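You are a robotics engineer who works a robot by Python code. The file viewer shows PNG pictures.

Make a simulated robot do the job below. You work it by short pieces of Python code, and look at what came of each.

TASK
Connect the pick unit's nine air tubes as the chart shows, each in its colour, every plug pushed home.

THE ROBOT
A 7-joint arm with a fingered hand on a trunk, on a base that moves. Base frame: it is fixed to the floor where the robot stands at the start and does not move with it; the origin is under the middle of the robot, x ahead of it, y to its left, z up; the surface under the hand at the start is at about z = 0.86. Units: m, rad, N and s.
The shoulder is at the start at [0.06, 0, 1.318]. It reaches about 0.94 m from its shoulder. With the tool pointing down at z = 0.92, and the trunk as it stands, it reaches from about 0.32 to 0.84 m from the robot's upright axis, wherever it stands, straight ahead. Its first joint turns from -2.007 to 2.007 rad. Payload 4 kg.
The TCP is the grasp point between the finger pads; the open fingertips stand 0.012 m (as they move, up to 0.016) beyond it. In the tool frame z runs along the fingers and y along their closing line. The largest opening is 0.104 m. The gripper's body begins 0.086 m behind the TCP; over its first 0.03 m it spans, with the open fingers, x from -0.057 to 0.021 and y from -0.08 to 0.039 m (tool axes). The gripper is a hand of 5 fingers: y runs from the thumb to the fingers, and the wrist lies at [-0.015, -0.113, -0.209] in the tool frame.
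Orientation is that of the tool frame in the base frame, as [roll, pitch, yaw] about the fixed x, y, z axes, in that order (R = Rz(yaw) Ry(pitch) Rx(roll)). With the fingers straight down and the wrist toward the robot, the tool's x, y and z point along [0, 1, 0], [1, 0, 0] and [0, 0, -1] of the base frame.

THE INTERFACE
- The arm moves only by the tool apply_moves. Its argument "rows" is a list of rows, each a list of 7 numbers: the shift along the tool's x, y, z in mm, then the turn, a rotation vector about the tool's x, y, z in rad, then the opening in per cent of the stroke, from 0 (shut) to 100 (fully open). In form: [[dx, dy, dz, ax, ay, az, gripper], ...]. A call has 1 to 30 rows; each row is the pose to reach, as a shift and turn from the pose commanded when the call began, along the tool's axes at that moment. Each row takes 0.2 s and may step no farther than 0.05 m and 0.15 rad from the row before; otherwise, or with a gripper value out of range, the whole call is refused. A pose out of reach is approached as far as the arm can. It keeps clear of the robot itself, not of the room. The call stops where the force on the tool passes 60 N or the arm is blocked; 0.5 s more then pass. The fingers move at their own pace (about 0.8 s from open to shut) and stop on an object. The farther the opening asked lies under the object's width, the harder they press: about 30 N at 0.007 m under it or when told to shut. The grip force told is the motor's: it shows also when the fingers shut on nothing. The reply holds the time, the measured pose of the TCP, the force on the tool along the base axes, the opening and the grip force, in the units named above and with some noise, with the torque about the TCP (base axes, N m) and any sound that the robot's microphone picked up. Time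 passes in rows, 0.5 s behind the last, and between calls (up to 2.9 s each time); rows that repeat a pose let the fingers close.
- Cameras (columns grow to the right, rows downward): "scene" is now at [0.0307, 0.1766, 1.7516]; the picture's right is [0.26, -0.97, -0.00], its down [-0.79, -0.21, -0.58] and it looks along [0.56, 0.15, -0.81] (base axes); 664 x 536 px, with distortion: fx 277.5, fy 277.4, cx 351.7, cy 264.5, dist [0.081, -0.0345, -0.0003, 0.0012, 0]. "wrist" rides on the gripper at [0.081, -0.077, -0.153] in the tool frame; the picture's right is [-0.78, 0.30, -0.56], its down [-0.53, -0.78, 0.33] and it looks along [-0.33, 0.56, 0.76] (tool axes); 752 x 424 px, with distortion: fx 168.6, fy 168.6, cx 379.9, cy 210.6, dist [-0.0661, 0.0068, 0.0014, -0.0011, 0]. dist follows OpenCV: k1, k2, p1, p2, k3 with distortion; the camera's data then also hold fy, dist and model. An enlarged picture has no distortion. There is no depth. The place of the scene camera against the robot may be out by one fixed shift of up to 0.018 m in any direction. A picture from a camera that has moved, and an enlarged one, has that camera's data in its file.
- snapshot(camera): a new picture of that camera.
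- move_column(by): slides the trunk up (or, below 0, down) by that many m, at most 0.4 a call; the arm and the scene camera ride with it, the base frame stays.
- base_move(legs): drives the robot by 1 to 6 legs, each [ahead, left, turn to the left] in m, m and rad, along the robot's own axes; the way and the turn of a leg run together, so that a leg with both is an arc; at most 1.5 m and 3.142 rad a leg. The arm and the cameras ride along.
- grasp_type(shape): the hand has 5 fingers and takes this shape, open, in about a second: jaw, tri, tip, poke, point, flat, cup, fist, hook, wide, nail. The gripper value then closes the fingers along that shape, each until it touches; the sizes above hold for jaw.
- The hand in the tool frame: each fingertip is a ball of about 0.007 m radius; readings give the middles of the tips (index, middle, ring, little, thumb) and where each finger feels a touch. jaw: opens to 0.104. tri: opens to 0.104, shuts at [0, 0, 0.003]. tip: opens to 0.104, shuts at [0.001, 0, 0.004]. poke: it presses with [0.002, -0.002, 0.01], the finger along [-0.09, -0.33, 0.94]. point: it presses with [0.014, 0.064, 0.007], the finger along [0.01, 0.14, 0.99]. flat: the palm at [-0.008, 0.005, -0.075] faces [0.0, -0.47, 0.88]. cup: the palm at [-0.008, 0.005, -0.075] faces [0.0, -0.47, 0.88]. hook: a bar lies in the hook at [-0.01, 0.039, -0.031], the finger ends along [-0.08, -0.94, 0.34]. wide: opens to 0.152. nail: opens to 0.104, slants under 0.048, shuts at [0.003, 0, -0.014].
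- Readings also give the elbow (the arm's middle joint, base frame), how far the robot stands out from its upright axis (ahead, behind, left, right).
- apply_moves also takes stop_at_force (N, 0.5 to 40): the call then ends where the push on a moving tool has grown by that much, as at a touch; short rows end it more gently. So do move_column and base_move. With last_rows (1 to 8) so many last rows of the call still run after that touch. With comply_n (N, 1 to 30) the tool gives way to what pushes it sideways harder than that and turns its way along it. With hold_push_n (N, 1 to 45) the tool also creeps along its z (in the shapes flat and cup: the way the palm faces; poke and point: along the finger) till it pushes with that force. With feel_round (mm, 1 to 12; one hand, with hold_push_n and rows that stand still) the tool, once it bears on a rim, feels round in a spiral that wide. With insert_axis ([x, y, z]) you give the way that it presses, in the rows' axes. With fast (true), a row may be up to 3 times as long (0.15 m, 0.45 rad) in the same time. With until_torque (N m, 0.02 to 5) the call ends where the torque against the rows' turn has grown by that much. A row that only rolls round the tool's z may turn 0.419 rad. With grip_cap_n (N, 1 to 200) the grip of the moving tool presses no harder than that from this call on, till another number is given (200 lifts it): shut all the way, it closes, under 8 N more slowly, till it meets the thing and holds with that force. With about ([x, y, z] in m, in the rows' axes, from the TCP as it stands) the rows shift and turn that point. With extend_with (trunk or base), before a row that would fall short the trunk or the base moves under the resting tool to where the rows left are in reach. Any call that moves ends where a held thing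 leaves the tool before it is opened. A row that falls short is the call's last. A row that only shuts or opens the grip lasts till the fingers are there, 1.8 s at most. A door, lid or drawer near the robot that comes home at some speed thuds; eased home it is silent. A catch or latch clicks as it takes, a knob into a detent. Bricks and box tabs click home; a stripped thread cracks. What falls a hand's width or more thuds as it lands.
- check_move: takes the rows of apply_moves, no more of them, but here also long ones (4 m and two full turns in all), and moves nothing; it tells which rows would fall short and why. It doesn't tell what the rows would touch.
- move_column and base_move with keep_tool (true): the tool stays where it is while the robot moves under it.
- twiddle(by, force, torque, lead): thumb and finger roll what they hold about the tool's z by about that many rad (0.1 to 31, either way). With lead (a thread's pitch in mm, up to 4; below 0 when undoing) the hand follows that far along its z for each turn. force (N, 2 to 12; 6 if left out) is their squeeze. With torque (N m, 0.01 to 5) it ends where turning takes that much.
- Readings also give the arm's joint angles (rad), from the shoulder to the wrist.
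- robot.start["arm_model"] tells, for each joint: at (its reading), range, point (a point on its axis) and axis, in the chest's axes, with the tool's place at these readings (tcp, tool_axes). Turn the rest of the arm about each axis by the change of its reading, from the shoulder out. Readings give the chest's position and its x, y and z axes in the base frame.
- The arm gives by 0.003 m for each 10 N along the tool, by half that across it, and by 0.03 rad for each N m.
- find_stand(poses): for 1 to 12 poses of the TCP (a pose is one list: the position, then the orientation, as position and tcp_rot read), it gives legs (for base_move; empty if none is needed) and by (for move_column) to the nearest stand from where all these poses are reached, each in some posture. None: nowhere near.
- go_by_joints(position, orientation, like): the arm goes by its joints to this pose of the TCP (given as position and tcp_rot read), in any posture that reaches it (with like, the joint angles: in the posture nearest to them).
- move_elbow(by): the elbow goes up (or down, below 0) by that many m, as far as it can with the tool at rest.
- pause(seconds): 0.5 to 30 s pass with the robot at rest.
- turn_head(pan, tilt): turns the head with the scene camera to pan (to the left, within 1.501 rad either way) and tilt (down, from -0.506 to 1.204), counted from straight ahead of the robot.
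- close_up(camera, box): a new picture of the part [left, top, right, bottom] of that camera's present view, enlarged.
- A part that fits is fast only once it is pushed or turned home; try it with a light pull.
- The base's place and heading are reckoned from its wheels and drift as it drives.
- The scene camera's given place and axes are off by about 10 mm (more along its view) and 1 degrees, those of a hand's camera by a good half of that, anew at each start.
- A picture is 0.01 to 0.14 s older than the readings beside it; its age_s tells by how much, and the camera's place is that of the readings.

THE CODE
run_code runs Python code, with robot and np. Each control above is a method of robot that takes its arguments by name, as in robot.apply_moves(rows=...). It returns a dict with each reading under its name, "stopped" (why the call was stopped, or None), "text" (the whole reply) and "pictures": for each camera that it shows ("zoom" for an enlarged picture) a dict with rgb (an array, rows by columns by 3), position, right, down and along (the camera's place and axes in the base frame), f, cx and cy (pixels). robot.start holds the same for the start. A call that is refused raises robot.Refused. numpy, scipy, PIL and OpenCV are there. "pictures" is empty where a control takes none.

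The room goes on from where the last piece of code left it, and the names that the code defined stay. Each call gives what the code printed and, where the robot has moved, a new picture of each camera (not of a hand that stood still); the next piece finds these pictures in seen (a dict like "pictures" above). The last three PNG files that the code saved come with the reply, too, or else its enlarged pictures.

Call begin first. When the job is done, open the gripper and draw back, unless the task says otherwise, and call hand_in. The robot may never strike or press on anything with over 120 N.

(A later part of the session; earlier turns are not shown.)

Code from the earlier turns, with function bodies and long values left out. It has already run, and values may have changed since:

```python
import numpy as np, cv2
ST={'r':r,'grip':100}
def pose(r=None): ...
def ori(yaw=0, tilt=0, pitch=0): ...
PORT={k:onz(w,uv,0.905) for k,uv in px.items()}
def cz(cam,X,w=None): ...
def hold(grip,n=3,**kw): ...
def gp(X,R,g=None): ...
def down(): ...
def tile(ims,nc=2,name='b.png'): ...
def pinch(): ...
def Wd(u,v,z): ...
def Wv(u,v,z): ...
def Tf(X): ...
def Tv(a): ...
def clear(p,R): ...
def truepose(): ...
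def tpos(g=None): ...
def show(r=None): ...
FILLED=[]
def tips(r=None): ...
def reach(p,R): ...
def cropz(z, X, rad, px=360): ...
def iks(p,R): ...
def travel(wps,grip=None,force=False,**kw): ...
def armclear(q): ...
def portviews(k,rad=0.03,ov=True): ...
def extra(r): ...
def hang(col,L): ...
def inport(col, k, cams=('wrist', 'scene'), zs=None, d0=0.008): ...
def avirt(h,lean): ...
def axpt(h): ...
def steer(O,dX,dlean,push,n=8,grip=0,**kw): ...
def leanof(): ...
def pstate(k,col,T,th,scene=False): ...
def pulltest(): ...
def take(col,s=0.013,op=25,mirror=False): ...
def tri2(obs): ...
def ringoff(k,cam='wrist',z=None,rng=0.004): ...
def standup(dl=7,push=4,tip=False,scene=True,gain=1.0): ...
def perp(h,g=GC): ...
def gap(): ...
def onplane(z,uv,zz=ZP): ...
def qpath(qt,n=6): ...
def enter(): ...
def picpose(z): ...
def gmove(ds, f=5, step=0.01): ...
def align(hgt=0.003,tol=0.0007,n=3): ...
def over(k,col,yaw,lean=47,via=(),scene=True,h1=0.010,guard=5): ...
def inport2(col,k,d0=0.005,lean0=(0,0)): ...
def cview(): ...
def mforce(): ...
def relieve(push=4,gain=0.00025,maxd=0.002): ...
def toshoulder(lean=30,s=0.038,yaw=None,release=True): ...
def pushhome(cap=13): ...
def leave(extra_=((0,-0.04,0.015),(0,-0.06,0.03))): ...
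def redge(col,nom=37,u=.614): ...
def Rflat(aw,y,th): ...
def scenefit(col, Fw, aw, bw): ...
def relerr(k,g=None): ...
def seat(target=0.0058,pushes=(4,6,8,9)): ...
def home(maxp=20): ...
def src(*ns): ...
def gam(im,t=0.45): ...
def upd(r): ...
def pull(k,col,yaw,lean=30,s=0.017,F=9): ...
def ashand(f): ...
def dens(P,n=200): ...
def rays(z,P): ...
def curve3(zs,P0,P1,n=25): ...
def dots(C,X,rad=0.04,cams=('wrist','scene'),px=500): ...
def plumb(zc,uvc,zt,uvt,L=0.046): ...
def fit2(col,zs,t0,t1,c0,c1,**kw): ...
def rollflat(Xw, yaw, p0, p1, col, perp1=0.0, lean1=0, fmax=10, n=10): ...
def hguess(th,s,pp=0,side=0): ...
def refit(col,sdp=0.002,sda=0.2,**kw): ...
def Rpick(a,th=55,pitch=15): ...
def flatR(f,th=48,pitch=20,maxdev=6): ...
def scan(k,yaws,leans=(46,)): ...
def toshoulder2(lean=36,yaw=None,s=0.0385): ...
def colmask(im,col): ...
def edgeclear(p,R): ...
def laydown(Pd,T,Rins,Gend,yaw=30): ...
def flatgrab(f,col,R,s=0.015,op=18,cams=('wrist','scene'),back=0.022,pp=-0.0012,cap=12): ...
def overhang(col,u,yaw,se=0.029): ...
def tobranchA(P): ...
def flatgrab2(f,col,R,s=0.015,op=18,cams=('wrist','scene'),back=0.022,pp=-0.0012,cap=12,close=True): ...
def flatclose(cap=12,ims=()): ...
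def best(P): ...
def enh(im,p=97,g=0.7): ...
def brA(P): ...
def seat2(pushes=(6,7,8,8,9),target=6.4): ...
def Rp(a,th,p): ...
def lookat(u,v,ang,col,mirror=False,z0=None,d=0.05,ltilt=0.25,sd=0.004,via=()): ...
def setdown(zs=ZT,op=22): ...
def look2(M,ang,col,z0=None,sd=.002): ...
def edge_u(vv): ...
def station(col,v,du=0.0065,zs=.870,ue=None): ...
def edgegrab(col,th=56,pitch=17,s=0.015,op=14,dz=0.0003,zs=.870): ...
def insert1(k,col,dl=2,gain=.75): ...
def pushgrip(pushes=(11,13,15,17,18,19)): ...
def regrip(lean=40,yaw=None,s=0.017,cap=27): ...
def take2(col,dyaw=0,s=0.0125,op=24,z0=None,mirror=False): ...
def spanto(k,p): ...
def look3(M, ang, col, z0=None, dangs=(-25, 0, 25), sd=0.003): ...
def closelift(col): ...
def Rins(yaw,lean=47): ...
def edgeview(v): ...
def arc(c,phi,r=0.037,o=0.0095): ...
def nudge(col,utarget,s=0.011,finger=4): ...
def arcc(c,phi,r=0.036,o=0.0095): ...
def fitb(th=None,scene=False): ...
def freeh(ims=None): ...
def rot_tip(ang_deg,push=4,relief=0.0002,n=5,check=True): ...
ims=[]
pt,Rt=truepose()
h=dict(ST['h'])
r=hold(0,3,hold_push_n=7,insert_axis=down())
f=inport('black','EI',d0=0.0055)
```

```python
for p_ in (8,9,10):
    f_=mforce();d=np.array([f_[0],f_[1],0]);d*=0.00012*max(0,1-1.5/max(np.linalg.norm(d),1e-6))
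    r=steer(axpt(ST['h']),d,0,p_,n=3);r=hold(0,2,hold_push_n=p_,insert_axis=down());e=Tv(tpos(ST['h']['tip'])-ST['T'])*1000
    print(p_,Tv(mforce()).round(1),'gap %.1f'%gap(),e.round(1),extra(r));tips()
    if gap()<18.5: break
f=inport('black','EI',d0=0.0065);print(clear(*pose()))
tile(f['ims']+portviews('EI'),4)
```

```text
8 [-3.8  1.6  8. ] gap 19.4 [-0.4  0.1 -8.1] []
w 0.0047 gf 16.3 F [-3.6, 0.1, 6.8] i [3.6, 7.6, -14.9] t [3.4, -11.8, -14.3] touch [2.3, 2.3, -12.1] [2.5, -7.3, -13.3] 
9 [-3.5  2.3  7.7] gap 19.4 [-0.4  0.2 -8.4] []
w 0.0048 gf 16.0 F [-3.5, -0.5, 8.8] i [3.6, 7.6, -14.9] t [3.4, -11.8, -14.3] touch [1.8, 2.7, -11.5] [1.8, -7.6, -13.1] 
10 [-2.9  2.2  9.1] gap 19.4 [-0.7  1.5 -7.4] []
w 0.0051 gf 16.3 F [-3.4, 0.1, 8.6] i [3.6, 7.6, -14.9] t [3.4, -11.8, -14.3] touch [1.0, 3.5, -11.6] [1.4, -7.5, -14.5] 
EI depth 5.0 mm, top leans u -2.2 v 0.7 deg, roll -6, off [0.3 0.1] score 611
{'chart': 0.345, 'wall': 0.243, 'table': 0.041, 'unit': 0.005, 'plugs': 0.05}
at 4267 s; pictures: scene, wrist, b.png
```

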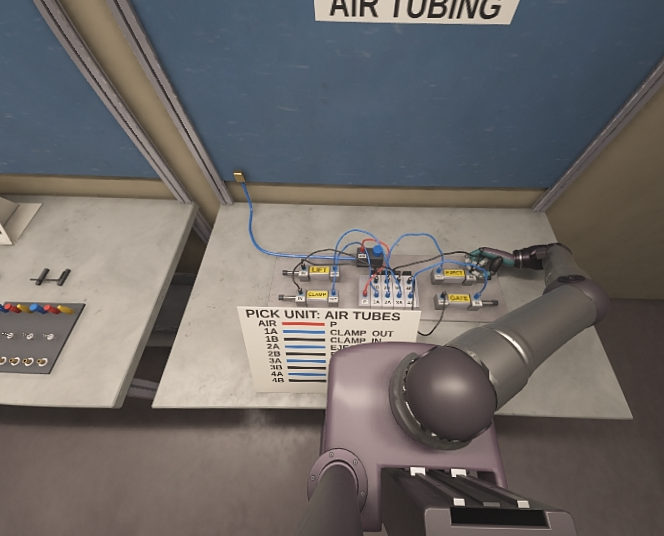

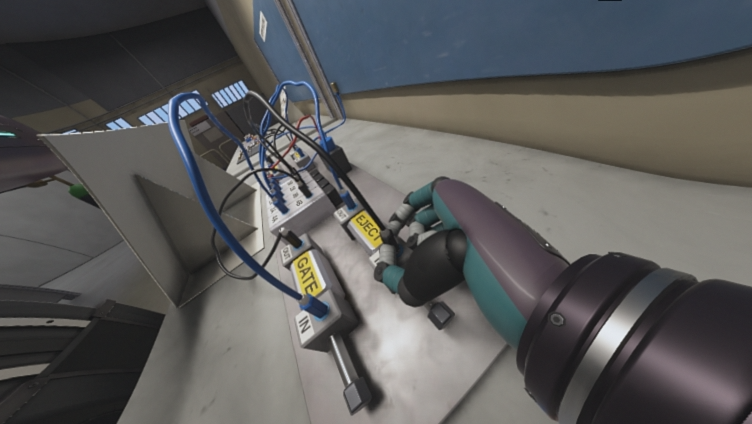

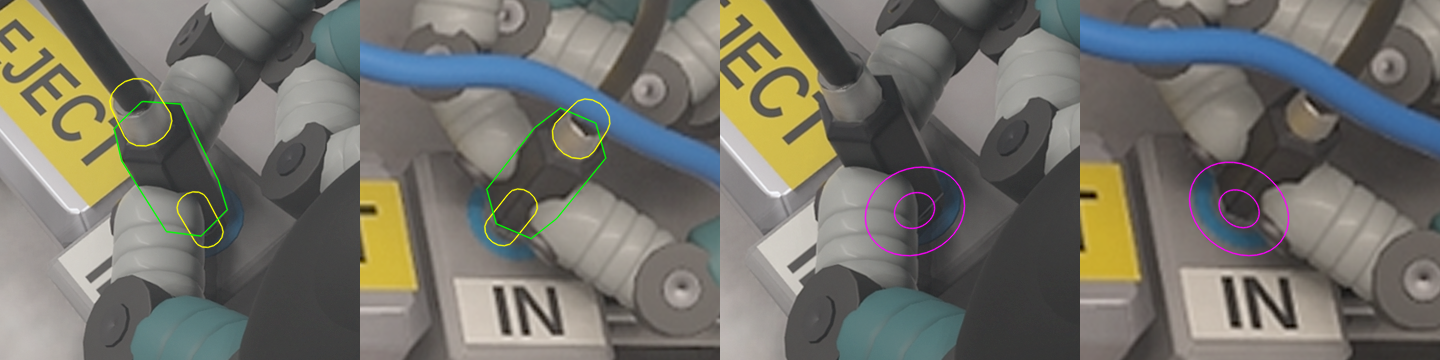

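```python
hold(0,3,grip_cap_n=19,hold_push_n=9,insert_axis=down());tips()
for p_ in (11,12):
    r=hold(0,4,hold_push_n=p_,insert_axis=down());e=Tv(tpos(ST['h']['tip'])-ST['T'])*1000
    print(p_,Tv(mforce()).round(1),'gap %.1f'%gap(),e.round(1),extra(r));tips()
    if gap()<18.5: break
f=inport('black','EI',d0=0.0065);print(clear(*pose()))
tile(f['ims']+portviews('EI'),4)
```

```text
w 0.0051 gf 18.7 F [-4.0, -0.2, 7.9] i [3.6, 7.6, -14.9] t [3.4, -11.8, -14.3] touch [4.0, 3.6, -12.2] [1.7, -8.2, -14.3] 
11 [-3.5  2.   9.6] gap 19.4 [-0.2  0.3 -8.8] []
w 0.0051 gf 19.0 F [-3.7, 0.7, 10.3] i [3.6, 7.6, -14.9] t [3.4, -11.8, -14.3] touch [3.2, 2.9, -11.7] [2.0, -7.8, -14.5] 
12 [-3.8  2.8 11. ] gap 19.4 [ 0.1  0.3 -9.2] []
w 0.0051 gf 19.5 F [-6.1, 0.2, 11.1] i [3.6, 7.6, -14.9] t [3.4, -11.8, -14.3] touch [3.1, 3.5, -12.3] [2.0, -8.3, -14.0] 
EI depth 7.1 mm, top leans u -0.7 v -0.3 deg, roll -10, off [ 0.5 -0.4] score 636
{'chart': 0.346, 'wall': 0.241, 'table': 0.04, 'unit': 0.004, 'plugs': 0.051}
at 4270 s; pictures: scene, wrist, b.png
```

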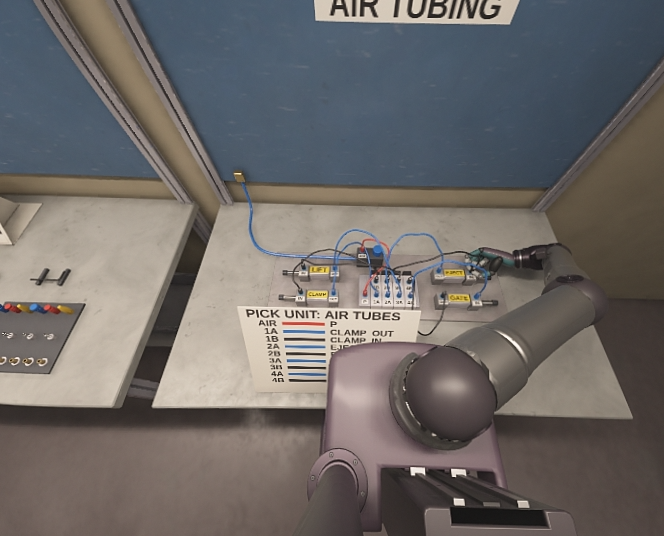

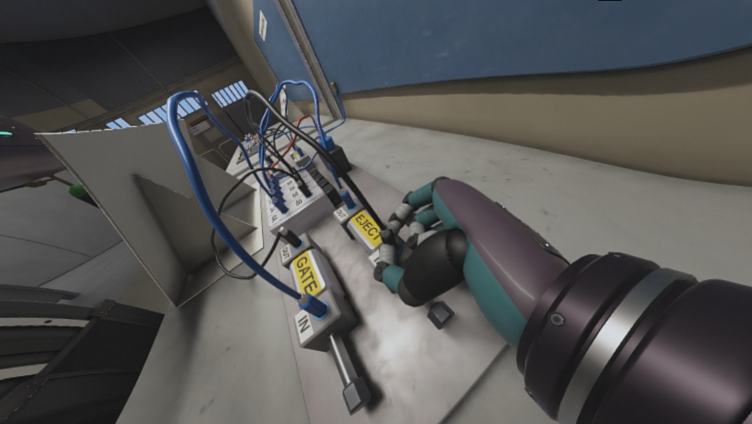

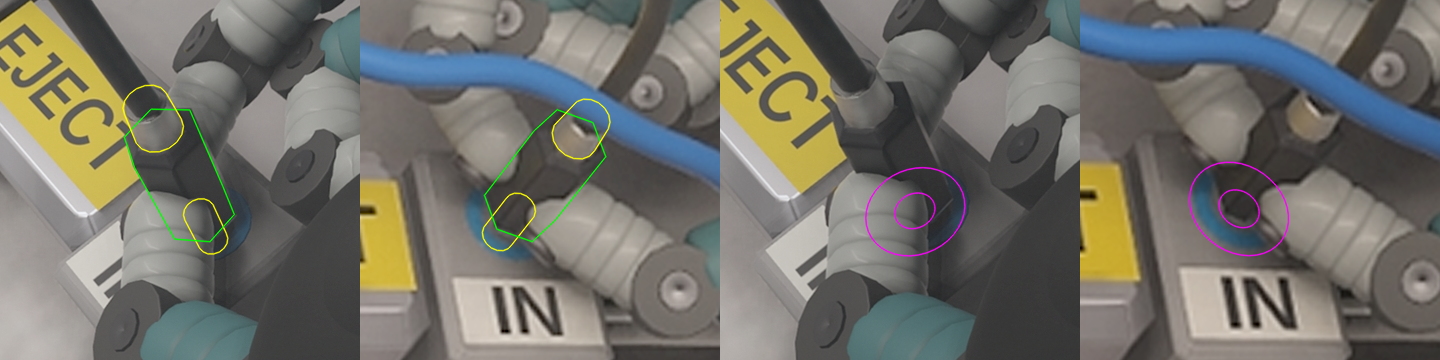

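```python
regrip(lean=42)
```

```text
EI depth 7.6 mm, top leans u -2.7 v 0.2 deg, roll -13, off [0.1 0.2] score 837
{'chart': 0.311, 'wall': 0.245, 'table': 0.054, 'unit': 0.007, 'plugs': 0.049}
EI depth 7.8 mm, top leans u -1.8 v 0.6 deg, roll -8, off [ 0.8 -0.7] score 622
corr [-0.  -0.4  0. ]
w 0.008 gf 7.8 F [0.8, 1.9, -0.6] i [3.1, 10.1, -12.9] t [2.3, -12.9, -16.3] touch [-0.5, 4.6, -8.8] [3.1, -7.5, -15.3] 
w 0.0068 gf 16.1 F [1.6, 1.4, 0.9] i [3.1, 10.1, -12.9] t [1.4, -11.4, -15.0] touch [0.5, 4.7, -9.4] [0.7, -6.9, -11.6] 
w 0.0065 gf 27.1 F [1.1, 1.5, 0.1] i [3.1, 10.1, -12.9] t [1.4, -11.4, -15.0] touch [0.2, 4.7, -7.7] [0.2, -6.9, -9.7] 
hand fit: s 15.3 theta 45.1 side 1.3 roll 5.4 off [ 0.4 -0.4  0.5] tip [-16.6  -0.5   5.7] score 601 spread 3.0mm [-1. -1.]
[0.     0.0164 0.0004]
at 4279 s; pictures: scene, wrist, a.png
```

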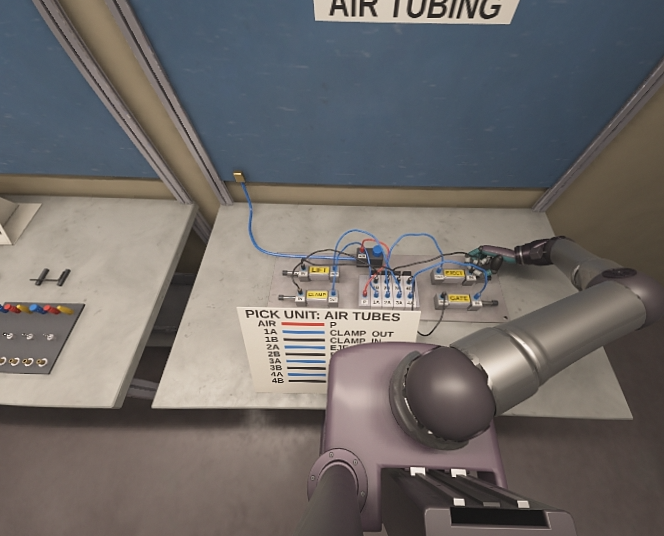

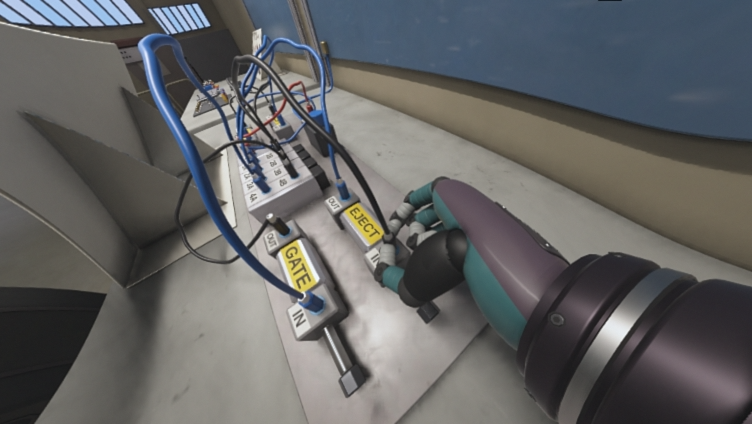

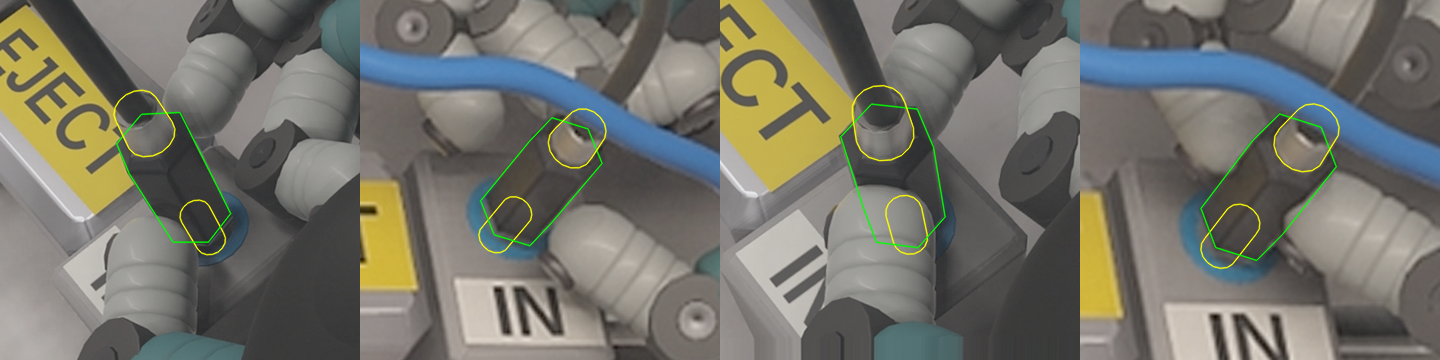

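```python
ok=pushgrip((8,12,15,18,20,21));print(ok)
```

```text
8 [] [0.6 1.  8.2] gap 22.2 w 6.4 gf 27.1 [ 1.  -0.  -9.5]
12 [] [ 1.5  1.3 10.7] gap 22.2 w 6.9 gf 27.2 [  0.7   0.7 -10.5]
15 [] [ 1.5  1.1 12.4] gap 22.2 w 7.0 gf 27.4 [ 1.8  0.5 -9.7]
  !! 4282.9 heard: snap
18 ['heard: snap'] [ 0.6  1.7 11.2] gap 22.3 w 6.6 gf 27.1 [  1.9   0.3 -14.2]
hand fit: s 15.1 theta 44.1 side -1.3 roll 1.9 off [ 0.1 -0.4  0.1] tip [-15.4  -2.    5.3] score 732 spread 0.2mm [-0.5 -0. ]
 lean 41.6 plug axis [ 0.007 -0.048 -0.999] incl 2.8 tip-T [  0.3  -0.1 -13.1] O-T [ 0.1  1.2 14. ] F [ 0.6  1.7 11.2] unit 0.007
[0.0001 0.0153 0.0002]
True
at 4283 s; pictures: scene, wrist, b.png
```

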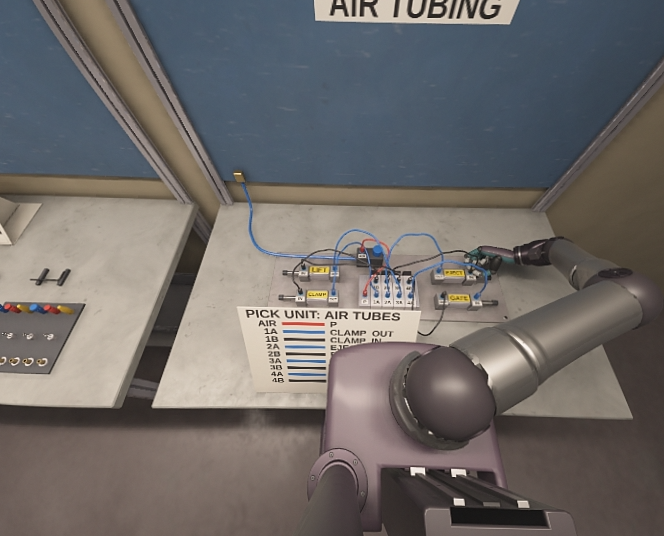

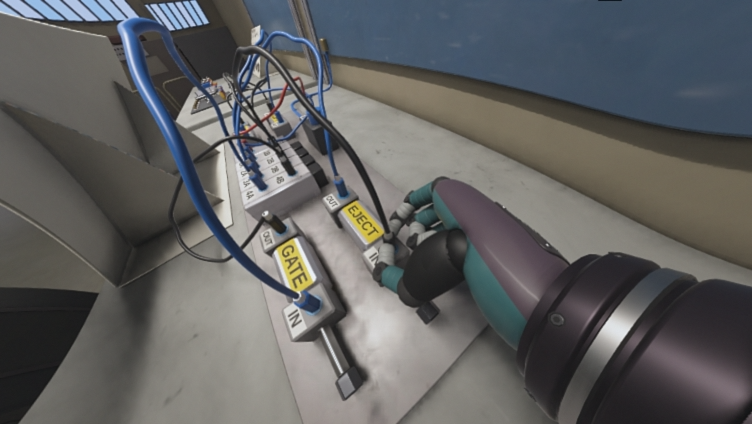

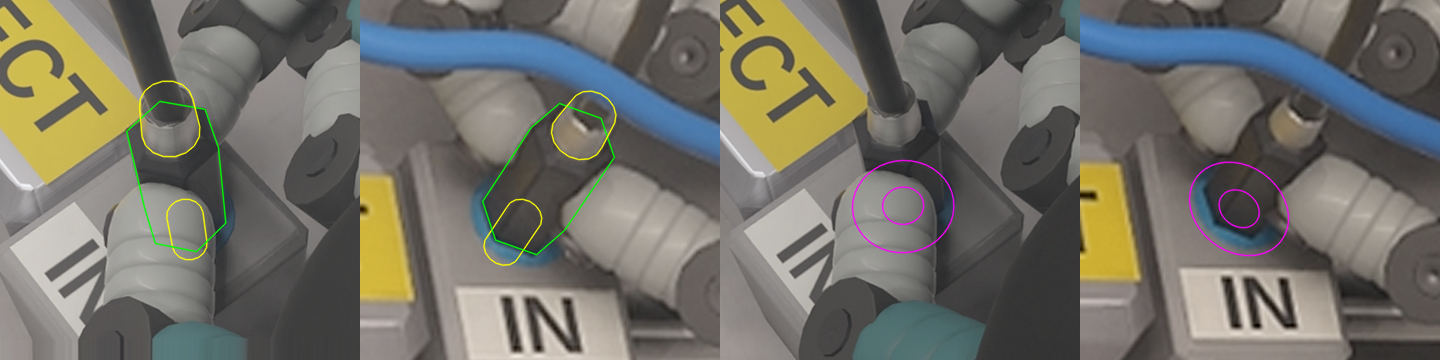

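```python
r=hold(0,4,hold_push_n=16,insert_axis=down());print(Tv(mforce()).round(1),extra(r))
leave(extra_=((.03,-.03,.012),(.02,-.02,.05),(0.01,0,.10)))
print(FILLED,len(FILLED))
f=inport('black','EI',d0=0.012);tile(f['ims'],2)
```

```text
[ 0.4  1.3 14.2] []
G [ 0.7144 -0.2166  1.0863] F [0.0, -0.1, 1.3] elbow [ 0.448 -0.18   1.31 ] arm-chart 0.172 q [0.941, 1.529, 0.663, 0.38, 0.12, 1.782, -1.098] 
['AIR', 'P', 'CO', 'A1', 'CI', 'B1', 'A2', 'B2', 'A3', 'B3', 'A4', 'B4', 'GO', 'GI', 'LI', 'LO', 'EO', 'EI'] 18
EI depth 10.5 mm, top leans u -0.3 v 1.1 deg, roll -10, off [ 0.2 -0.2] score 919
at 4298 s; pictures: scene, wrist, b.png
```

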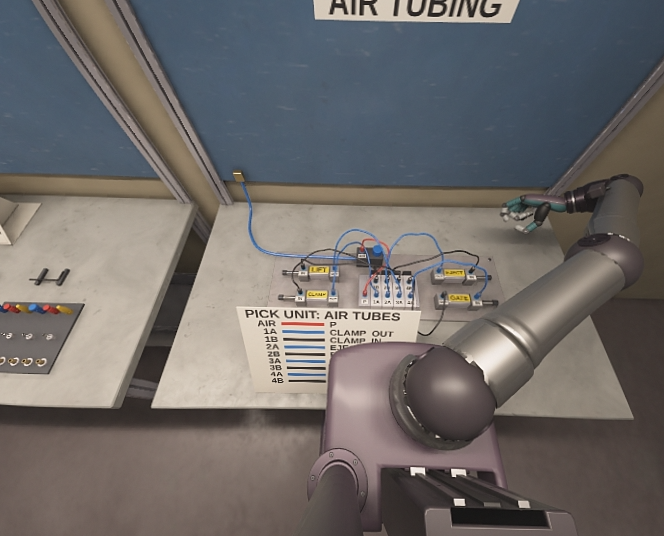

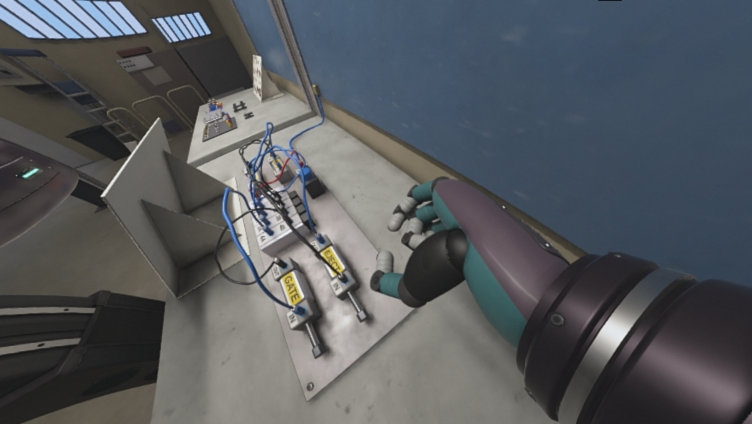

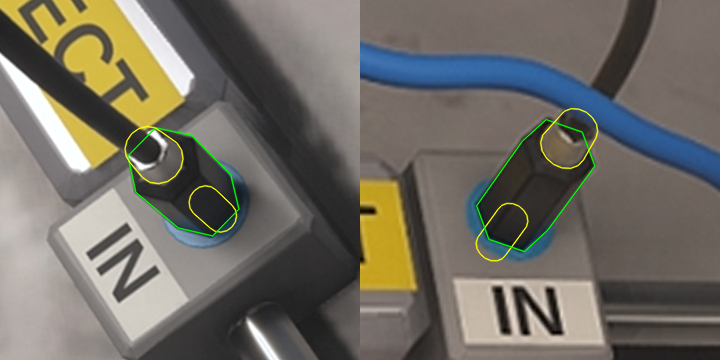

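```python
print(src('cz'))
def big(cam,X,w):
    z=cz(cam,X,w=w);return z
z=cz('scene',Wd(.60,.11,.93),w=112)
print(type(z), z.keys() if isinstance(z,dict) else None)
def rgb(z): return z['rgb'] if isinstance(z,dict) else z
from PIL import Image
a=[rgb(cz('scene',Wd(.62,.34,.95),w=112)),rgb(cz('scene',Wd(.62,.13,.96),w=112)),rgb(cz('scene',Wd(.61,-.08,.95),w=112))]
for i,x in enumerate(a): print(x.shape);Image.fromarray(x).save('v%d.png'%i)
```

```text
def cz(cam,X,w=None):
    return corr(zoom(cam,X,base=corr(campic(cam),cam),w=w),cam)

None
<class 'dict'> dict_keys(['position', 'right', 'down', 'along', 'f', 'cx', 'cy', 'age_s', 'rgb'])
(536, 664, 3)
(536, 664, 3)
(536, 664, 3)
at 4298 s; pictures: v0.png, v1.png, v2.png
```

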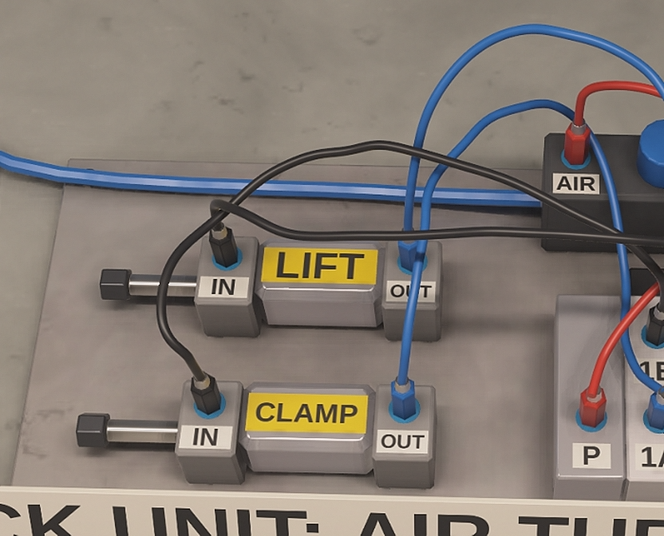

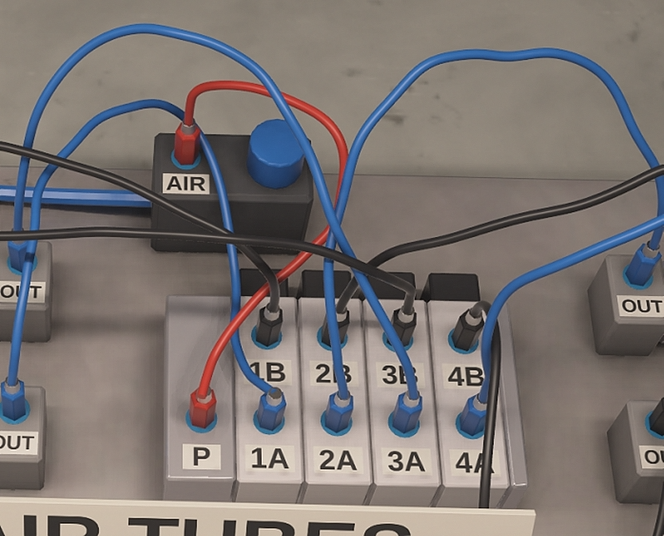

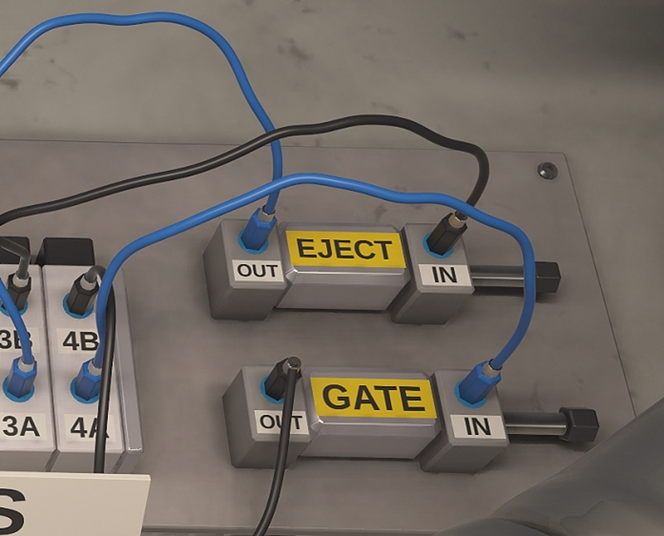

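```python
def crop_at(cam,X,half=0.025,size=420):
    z=cz(cam,X,w=112 if cam=='scene' else None)
    d=np.array(X)-np.array(z['position']);x=d@np.array(z['right']);y=d@np.array(z['down']);zz=d@np.array(z['along'])
    cx=z['cx']+z['f']*x/zz;cy=z['cy']+z['f']*y/zz;r_=z['f']*half/zz
    im=Image.fromarray(z['rgb']).crop((int(cx-r_),int(cy-r_),int(cx+r_),int(cy+r_))).resize((size,size),Image.BICUBIC)
    return np.array(im)
ims=[]
for cam in ('scene','wrist'):
    for k in ('P','GO','B4','A1'):
        X=PORT[k] if len(np.shape(PORT[k])) else None
        ims.append(crop_at(cam,Wd(X[0],X[1],X[2]+0.03),half=0.03,size=380))
print(PORT)
tile(ims,4)
```

```text
{'CI': array([0.2657, 0.6321, 0.9142]), 'CO': array([0.3198, 0.5428, 0.9144]), 'LI': array([0.3428, 0.6791, 0.9141]), 'LO': array([0.3969, 0.5896, 0.9142]), 'AIR': array([0.4946, 0.5422, 0.9353]), 'P': array([0.3692, 0.4554, 0.9155]), 'A1': array([0.3878, 0.4246, 0.9155]), 'A2': array([0.4065, 0.3938, 0.9155]), 'A3': array([0.4252, 0.363 , 0.9155]), 'A4': array([0.4438, 0.3322, 0.9155]), 'B1': array([0.4307, 0.4506, 0.9155]), 'B2': array([0.4493, 0.4198, 0.9154]), 'B3': array([0.468 , 0.3889, 0.9155]), 'B4': array([0.4867, 0.3581, 0.9155]), 'EO': array([0.5763, 0.2931, 0.9145]), 'GO': array([0.4993, 0.2464, 0.9144]), 'GI': array([0.5532, 0.1572, 0.9142]), 'EI': array([0.6303, 0.2039, 0.9143])}
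at 4298 s; pictures: b.png
```

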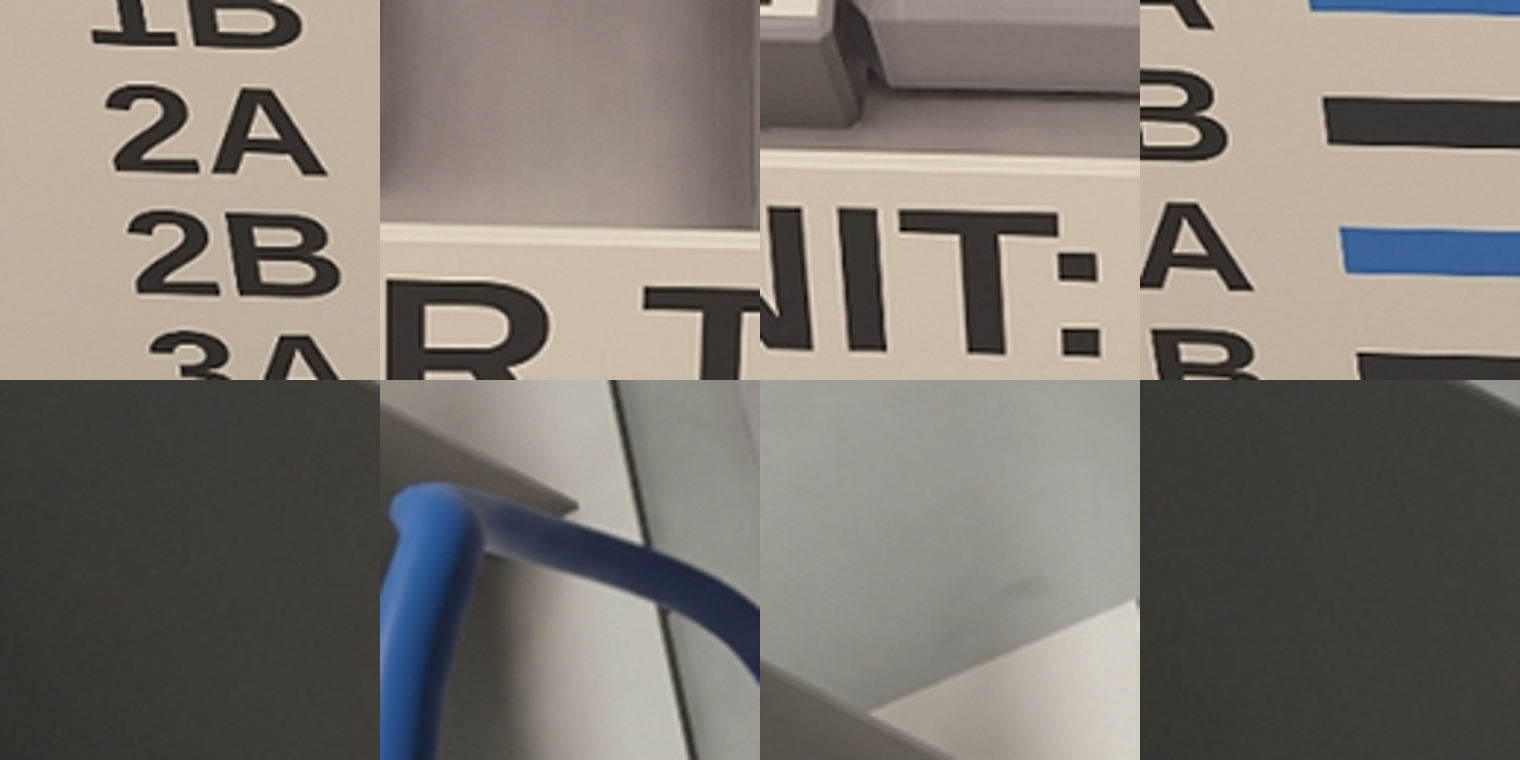

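```python
ims=[]
for cam in ('scene','wrist'):
    for k in ('P','GO','B4','A1'):
        ims.append(crop_at(cam,PORT[k]+[0,0,0.028],half=0.03,size=380))
tile(ims,4)
```

```text
at 4298 s; pictures: b.png
```

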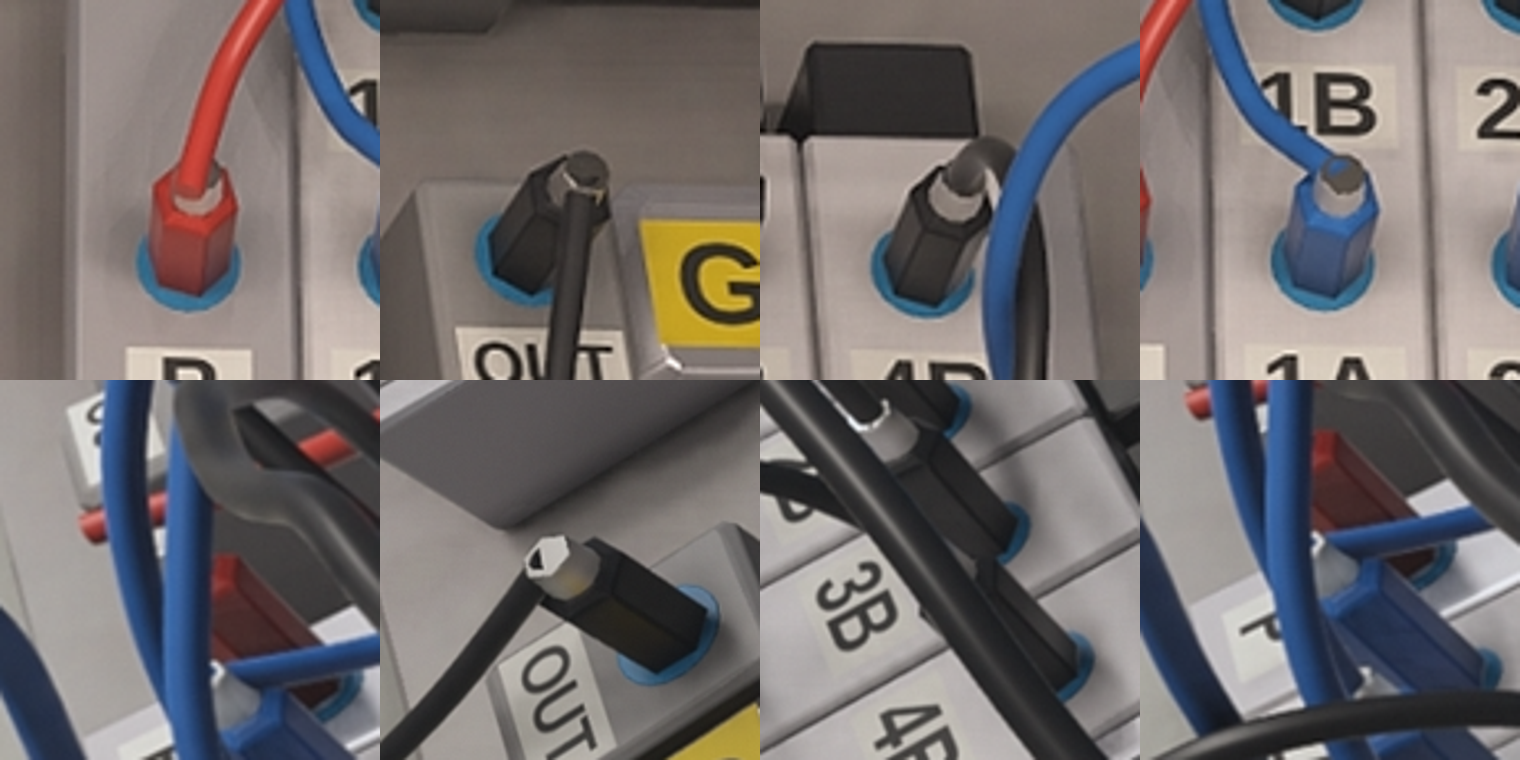

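```python
p,R=pose()
R0=ori(np.radians(20),np.radians(20))
for (u,v,z,Rr) in [(.70,-.20,1.19,R),(.68,-.05,1.19,R0),(.66,.10,1.17,R0),(.66,.2,1.17,R0)]:
    P=gp(Wd(u,v,z),Rr);cam=Tf(P[0]+Rr@[0.081,-0.077,-0.153])
    S=iks(*P);q0=np.array(ST['r']['joint angles']);q=min(S,key=lambda q:np.abs(q-q0).sum()) if len(S) else None
    print((u,v,z),'cam',cam.round(3),'reach %.3f'%reach(*P),clear(*P),None if q is None else (np.round(q,2),armclear(q)))
```

```text
(0.7, -0.2, 1.19) cam [ 0.659 -0.272  1.346] reach 0.663 {'chart': 0.377, 'wall': 0.189, 'table': 0.314, 'unit': 0.272, 'plugs': 0.241} (array([ 0.87,  1.2 ,  0.15,  0.66,  0.62,  1.81, -1.16]), (array([ 0.453, -0.148,  1.422]), np.float64(0.196)))
(0.68, -0.05, 1.19) cam [ 0.599 -0.052  1.347] reach 0.455 {'chart': 0.251, 'wall': 0.233, 'table': 0.324, 'unit': 0.268, 'plugs': 0.232} (array([ 0.86,  0.57,  0.29,  1.73,  0.75,  0.88, -1.36]), (array([ 0.365, -0.041,  1.591]), np.float64(0.205)))
(0.66, 0.1, 1.17) cam [0.579 0.098 1.327] reach 0.364 {'chart': 0.186, 'wall': 0.253, 'table': 0.304, 'unit': 0.208, 'plugs': 0.213} (array([ 1.15,  0.64,  1.  ,  2.05,  0.3 ,  0.38, -0.85]), (array([ 0.328, -0.09 ,  1.576]), np.float64(0.205)))
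(0.66, 0.2, 1.17) cam [0.579 0.198 1.327] reach 0.344 {'chart': 0.186, 'wall': 0.253, 'table': 0.304, 'unit': 0.208, 'plugs': 0.191} (array([ 0.9 ,  0.59,  1.01,  2.11,  0.23,  0.18, -0.56]), (array([ 0.364, -0.051,  1.586]), np.float64(0.205)))
at 4298 s; pictures: none, as the robot has not moved
```

```python
VW=[]
def grab(tag):
    upd(robot.pause(seconds=0.5))
    z=cz('wrist',PORT['P']+[0,0,0.03]);VW.append((tag,z));return z
p,R=pose()
travel([gp(Wd(.70,-.20,1.19),R),gp(Wd(.69,-.05,1.19),R0)],grip=22,stop_at_force=4,step=0.03);grab('a');show()
travel([gp(Wd(.70,.10,1.17),R0)],grip=22,stop_at_force=4,step=0.03);grab('b');show()
tile([cropz(z,PORT['P']+[0,0,0.03],0.035,px=600)['rgb'] for t,z in VW],2)
```

```text
G [ 0.6914 -0.0496  1.1924] F [0.3, 0.0, 1.0] elbow [ 0.319 -0.127  1.557] arm-chart 0.210 q [1.25, 0.763, 0.869, 1.696, 0.223, 0.733, -0.981] 
G [0.7009 0.0992 1.1688] F [-0.2, -0.8, 0.4] elbow [ 0.36  -0.088  1.571] arm-chart 0.210 q [1.016, 0.7, 0.901, 1.925, 0.288, 0.393, -0.829]
at 4317 s; pictures: scene, wrist, b.png
```

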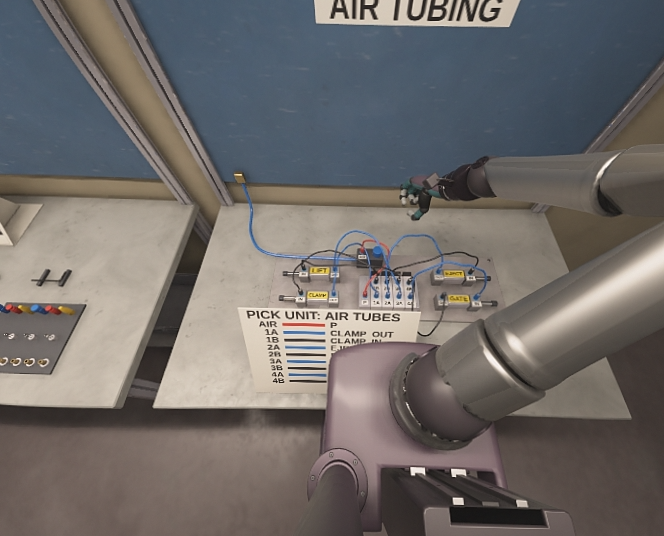

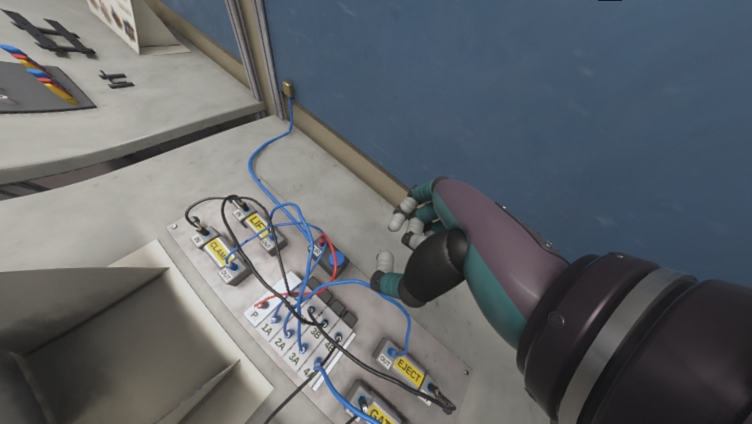

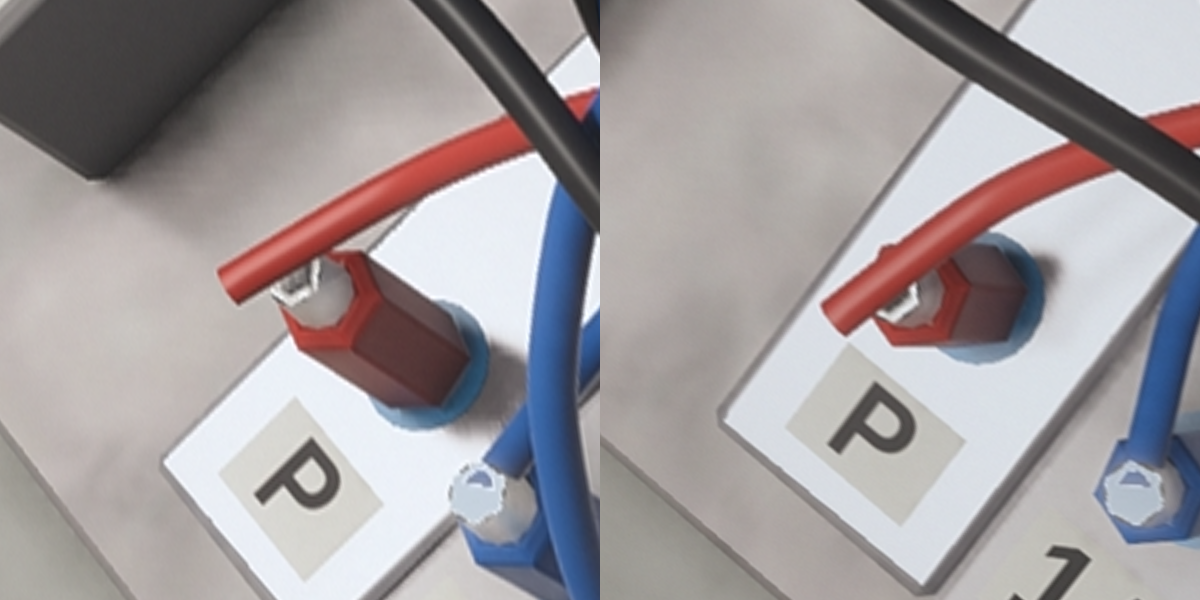

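```python
C=PORT['P']+[0,0,0.03]
zs=[cropz(z,C,0.035,px=600) for t,z in VW]
end=Tf(tri2([(zs[0],(228,285)),(zs[1],(832-600,318))]))
col=Tf(tri2([(zs[0],(297,281)),(zs[1],(897-600,297))]))
print('end',end.round(4),'collar',col.round(4),((end-col)*1000).round(1))
X,D=curve3(zs,[(228,285),(330,226),(440,166),(520,135),(590,108)],[(232,318),(330,238),(410,185),(490,153),(598,124)],n=8)
print(X.round(4),(D*1000).round(1))
big_=[cz('wrist',Wd(.61,.2,.98),w=200),cz('scene',Wd(.61,.2,.98),w=130)]
for i,z in enumerate(big_): Image.fromarray(z['rgb']).save('v%d.png'%i)
```

```text
end [0.5466 0.2004 0.9549] collar [0.5524 0.1969 0.9504] [-5.8  3.5  4.4]
[[0.5472 0.2001 0.9551]
 [0.5535 0.1989 0.9536]
 [0.5601 0.1974 0.9529]
 [0.5667 0.1954 0.9532]
 [0.5733 0.192  0.9549]
 [0.5796 0.1876 0.9574]
 [0.5859 0.1824 0.9609]
 [0.591  0.1787 0.9623]] [0.  0.1 0.1 0.  0.  0.  0.  1.7]
at 4317 s; pictures: v0.png, v1.png
```

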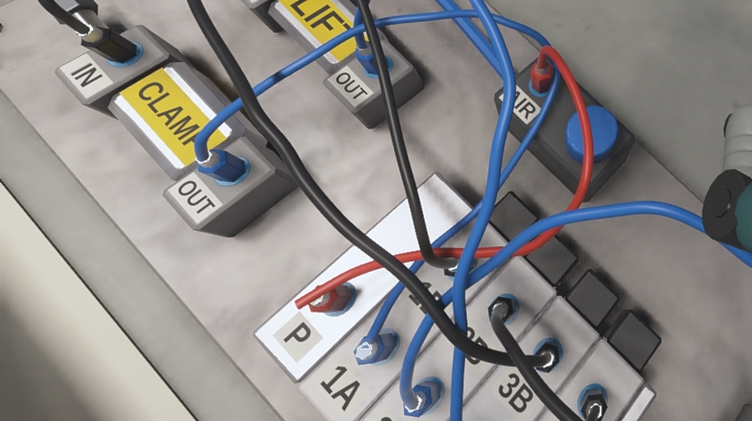

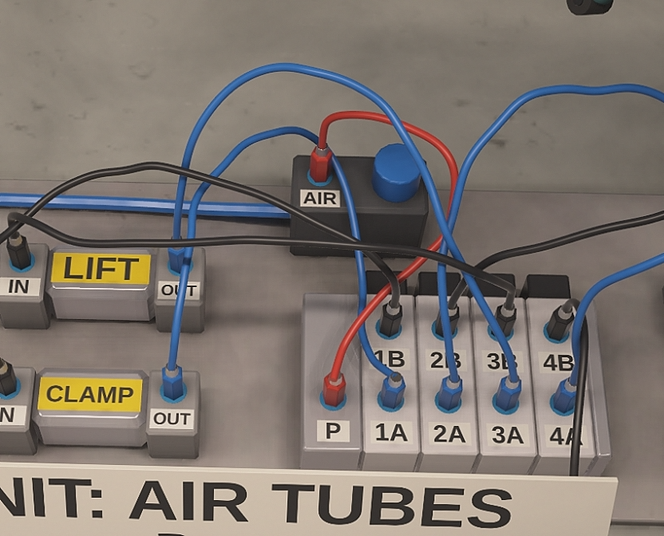

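```python
zs2=big_
TB={}
def cv(name,P0,P1,n=14):
    X,D=curve3(zs2,P0,P1,n=n);TB[name]=X;print(name);print(np.c_[X.round(3),(D*1000).round(1)])
cv('B3',[(545,355),(490,355),(450,330),(410,280),(350,235),(310,190),(270,130),(245,95),(215,45),(195,2)],[(510,300),(505,287),(490,278),(440,258),(380,247),(300,242),(200,243),(100,242),(50,232),(15,216)])
cv('B1',[(445,268),(427,250),(410,190),(395,130),(380,60),(366,2)],[(395,300),(392,285),(380,270),(340,237),(280,205),(220,180),(150,165),(90,180)],n=10)
cv('A3',[(455,419),(459,340),(459,290),(478,220),(497,160),(508,90),(497,35),(478,2)],[(513,378),(500,340),(470,283),(440,225),(415,160),(380,105),(330,78),(280,67),(230,88),(195,135)],n=12)
cv('red',[(298,304),(340,279),(400,259),(470,252),(530,247),(570,222),(588,160),(582,95),(565,58),(547,50)],[(332,380),(338,352),(360,315),(400,280),(440,243),(456,195),(445,150),(400,122),(350,115),(325,125),(321,146)],n=14)
cv('A1',[(370,340),(383,305),(410,270),(445,238),(490,200),(530,140),(553,90),(545,48),(500,18),(440,15),(360,28),(290,70),(230,108),(201,140),(205,158)],[(390,378),(368,355),(361,310),(358,250),(348,195),(328,148),(295,130),(250,140),(205,180),(192,220),(182,290),(172,370)],n=18)
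```

```text
B3
[[0.604 0.092 0.966 0.2  ]
 [0.594 0.106 0.998 0.3  ]
 [0.59  0.122 1.017 0.3  ]
 [0.59  0.137 1.027 0.2  ]
 [0.592 0.153 1.032 0.3  ]
 [0.591 0.169 1.038 0.2  ]
 [0.589 0.183 1.044 0.1  ]
 [0.589 0.199 1.046 0.1  ]
 [0.59  0.217 1.044 0.   ]
 [0.592 0.237 1.04  0.1  ]
 [0.594 0.257 1.036 0.1  ]
 [0.596 0.28  1.03  0.1  ]
 [0.599 0.306 1.023 0.1  ]
 [0.603 0.334 1.015 0.   ]]
B1
[[0.599 0.161 0.959 0.5  ]
 [0.601 0.171 0.99  0.1  ]
 [0.607 0.182 1.    0.1  ]
 [0.614 0.194 1.006 0.2  ]
 [0.62  0.207 1.01  0.   ]
 [0.626 0.221 1.013 0.   ]
 [0.633 0.235 1.014 0.1  ]
 [0.641 0.251 1.013 0.1  ]
 [0.649 0.268 1.012 0.1  ]
 [0.657 0.287 1.01  0.2  ]]
A3
[[0.566 0.105 0.988 0.1  ]
 [0.578 0.114 0.998 0.1  ]
 [0.588 0.125 1.014 0.1  ]
 [0.598 0.135 1.028 0.   ]
 [0.609 0.143 1.039 0.2  ]
 [0.621 0.15  1.048 0.2  ]
 [0.633 0.156 1.057 0.2  ]
 [0.645 0.162 1.064 0.3  ]
 [0.657 0.171 1.071 0.3  ]
 [0.667 0.183 1.076 0.3  ]
 [0.675 0.198 1.078 0.2  ]
 [0.679 0.214 1.082 0.1  ]]
red
[[0.547 0.2   0.956 0.1  ]
 [0.559 0.198 0.952 0.   ]
 [0.577 0.185 0.981 0.1  ]
 [0.588 0.178 0.971 0.   ]
 [0.6   0.168 0.967 0.1  ]
 [0.612 0.155 0.965 0.1  ]
 [0.624 0.141 0.969 0.1  ]
 [0.638 0.128 0.995 0.1  ]
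 [0.654 0.126 0.999 0.1  ]
 [0.667 0.131 1.017 0.   ]
 [0.68  0.143 1.021 0.2  ]
 [0.693 0.159 1.015 0.3  ]
 [0.707 0.181 1.002 0.2  ]
 [0.709 0.205 0.989 1.7  ]]
A1
[[0.555 0.164 0.941 0.   ]
 [0.57  0.175 0.935 0.1  ]
 [0.589 0.179 0.929 0.   ]
 [0.609 0.179 0.922 0.1  ]
 [0.633 0.178 0.912 0.2  ]
 [0.656 0.181 0.924 0.   ]
 [0.681 0.186 0.936 0.2  ]
 [0.704 0.195 0.951 0.2  ]
 [0.716 0.217 0.968 0.2  ]
 [0.71  0.244 0.974 0.1  ]
 [0.689 0.256 0.994 0.   ]
 [0.674 0.28  0.977 0.1  ]
 [0.652 0.283 0.993 0.1  ]
 [0.632 0.286 0.994 0.1  ]
 [0.612 0.289 0.989 0.2  ]
 [0.594 0.29  0.988 0.1  ]
 [0.575 0.291 0.985 0.1  ]
 [0.556 0.296 0.948 0.2  ]]
at 4317 s; pictures: none, as the robot has not moved
```

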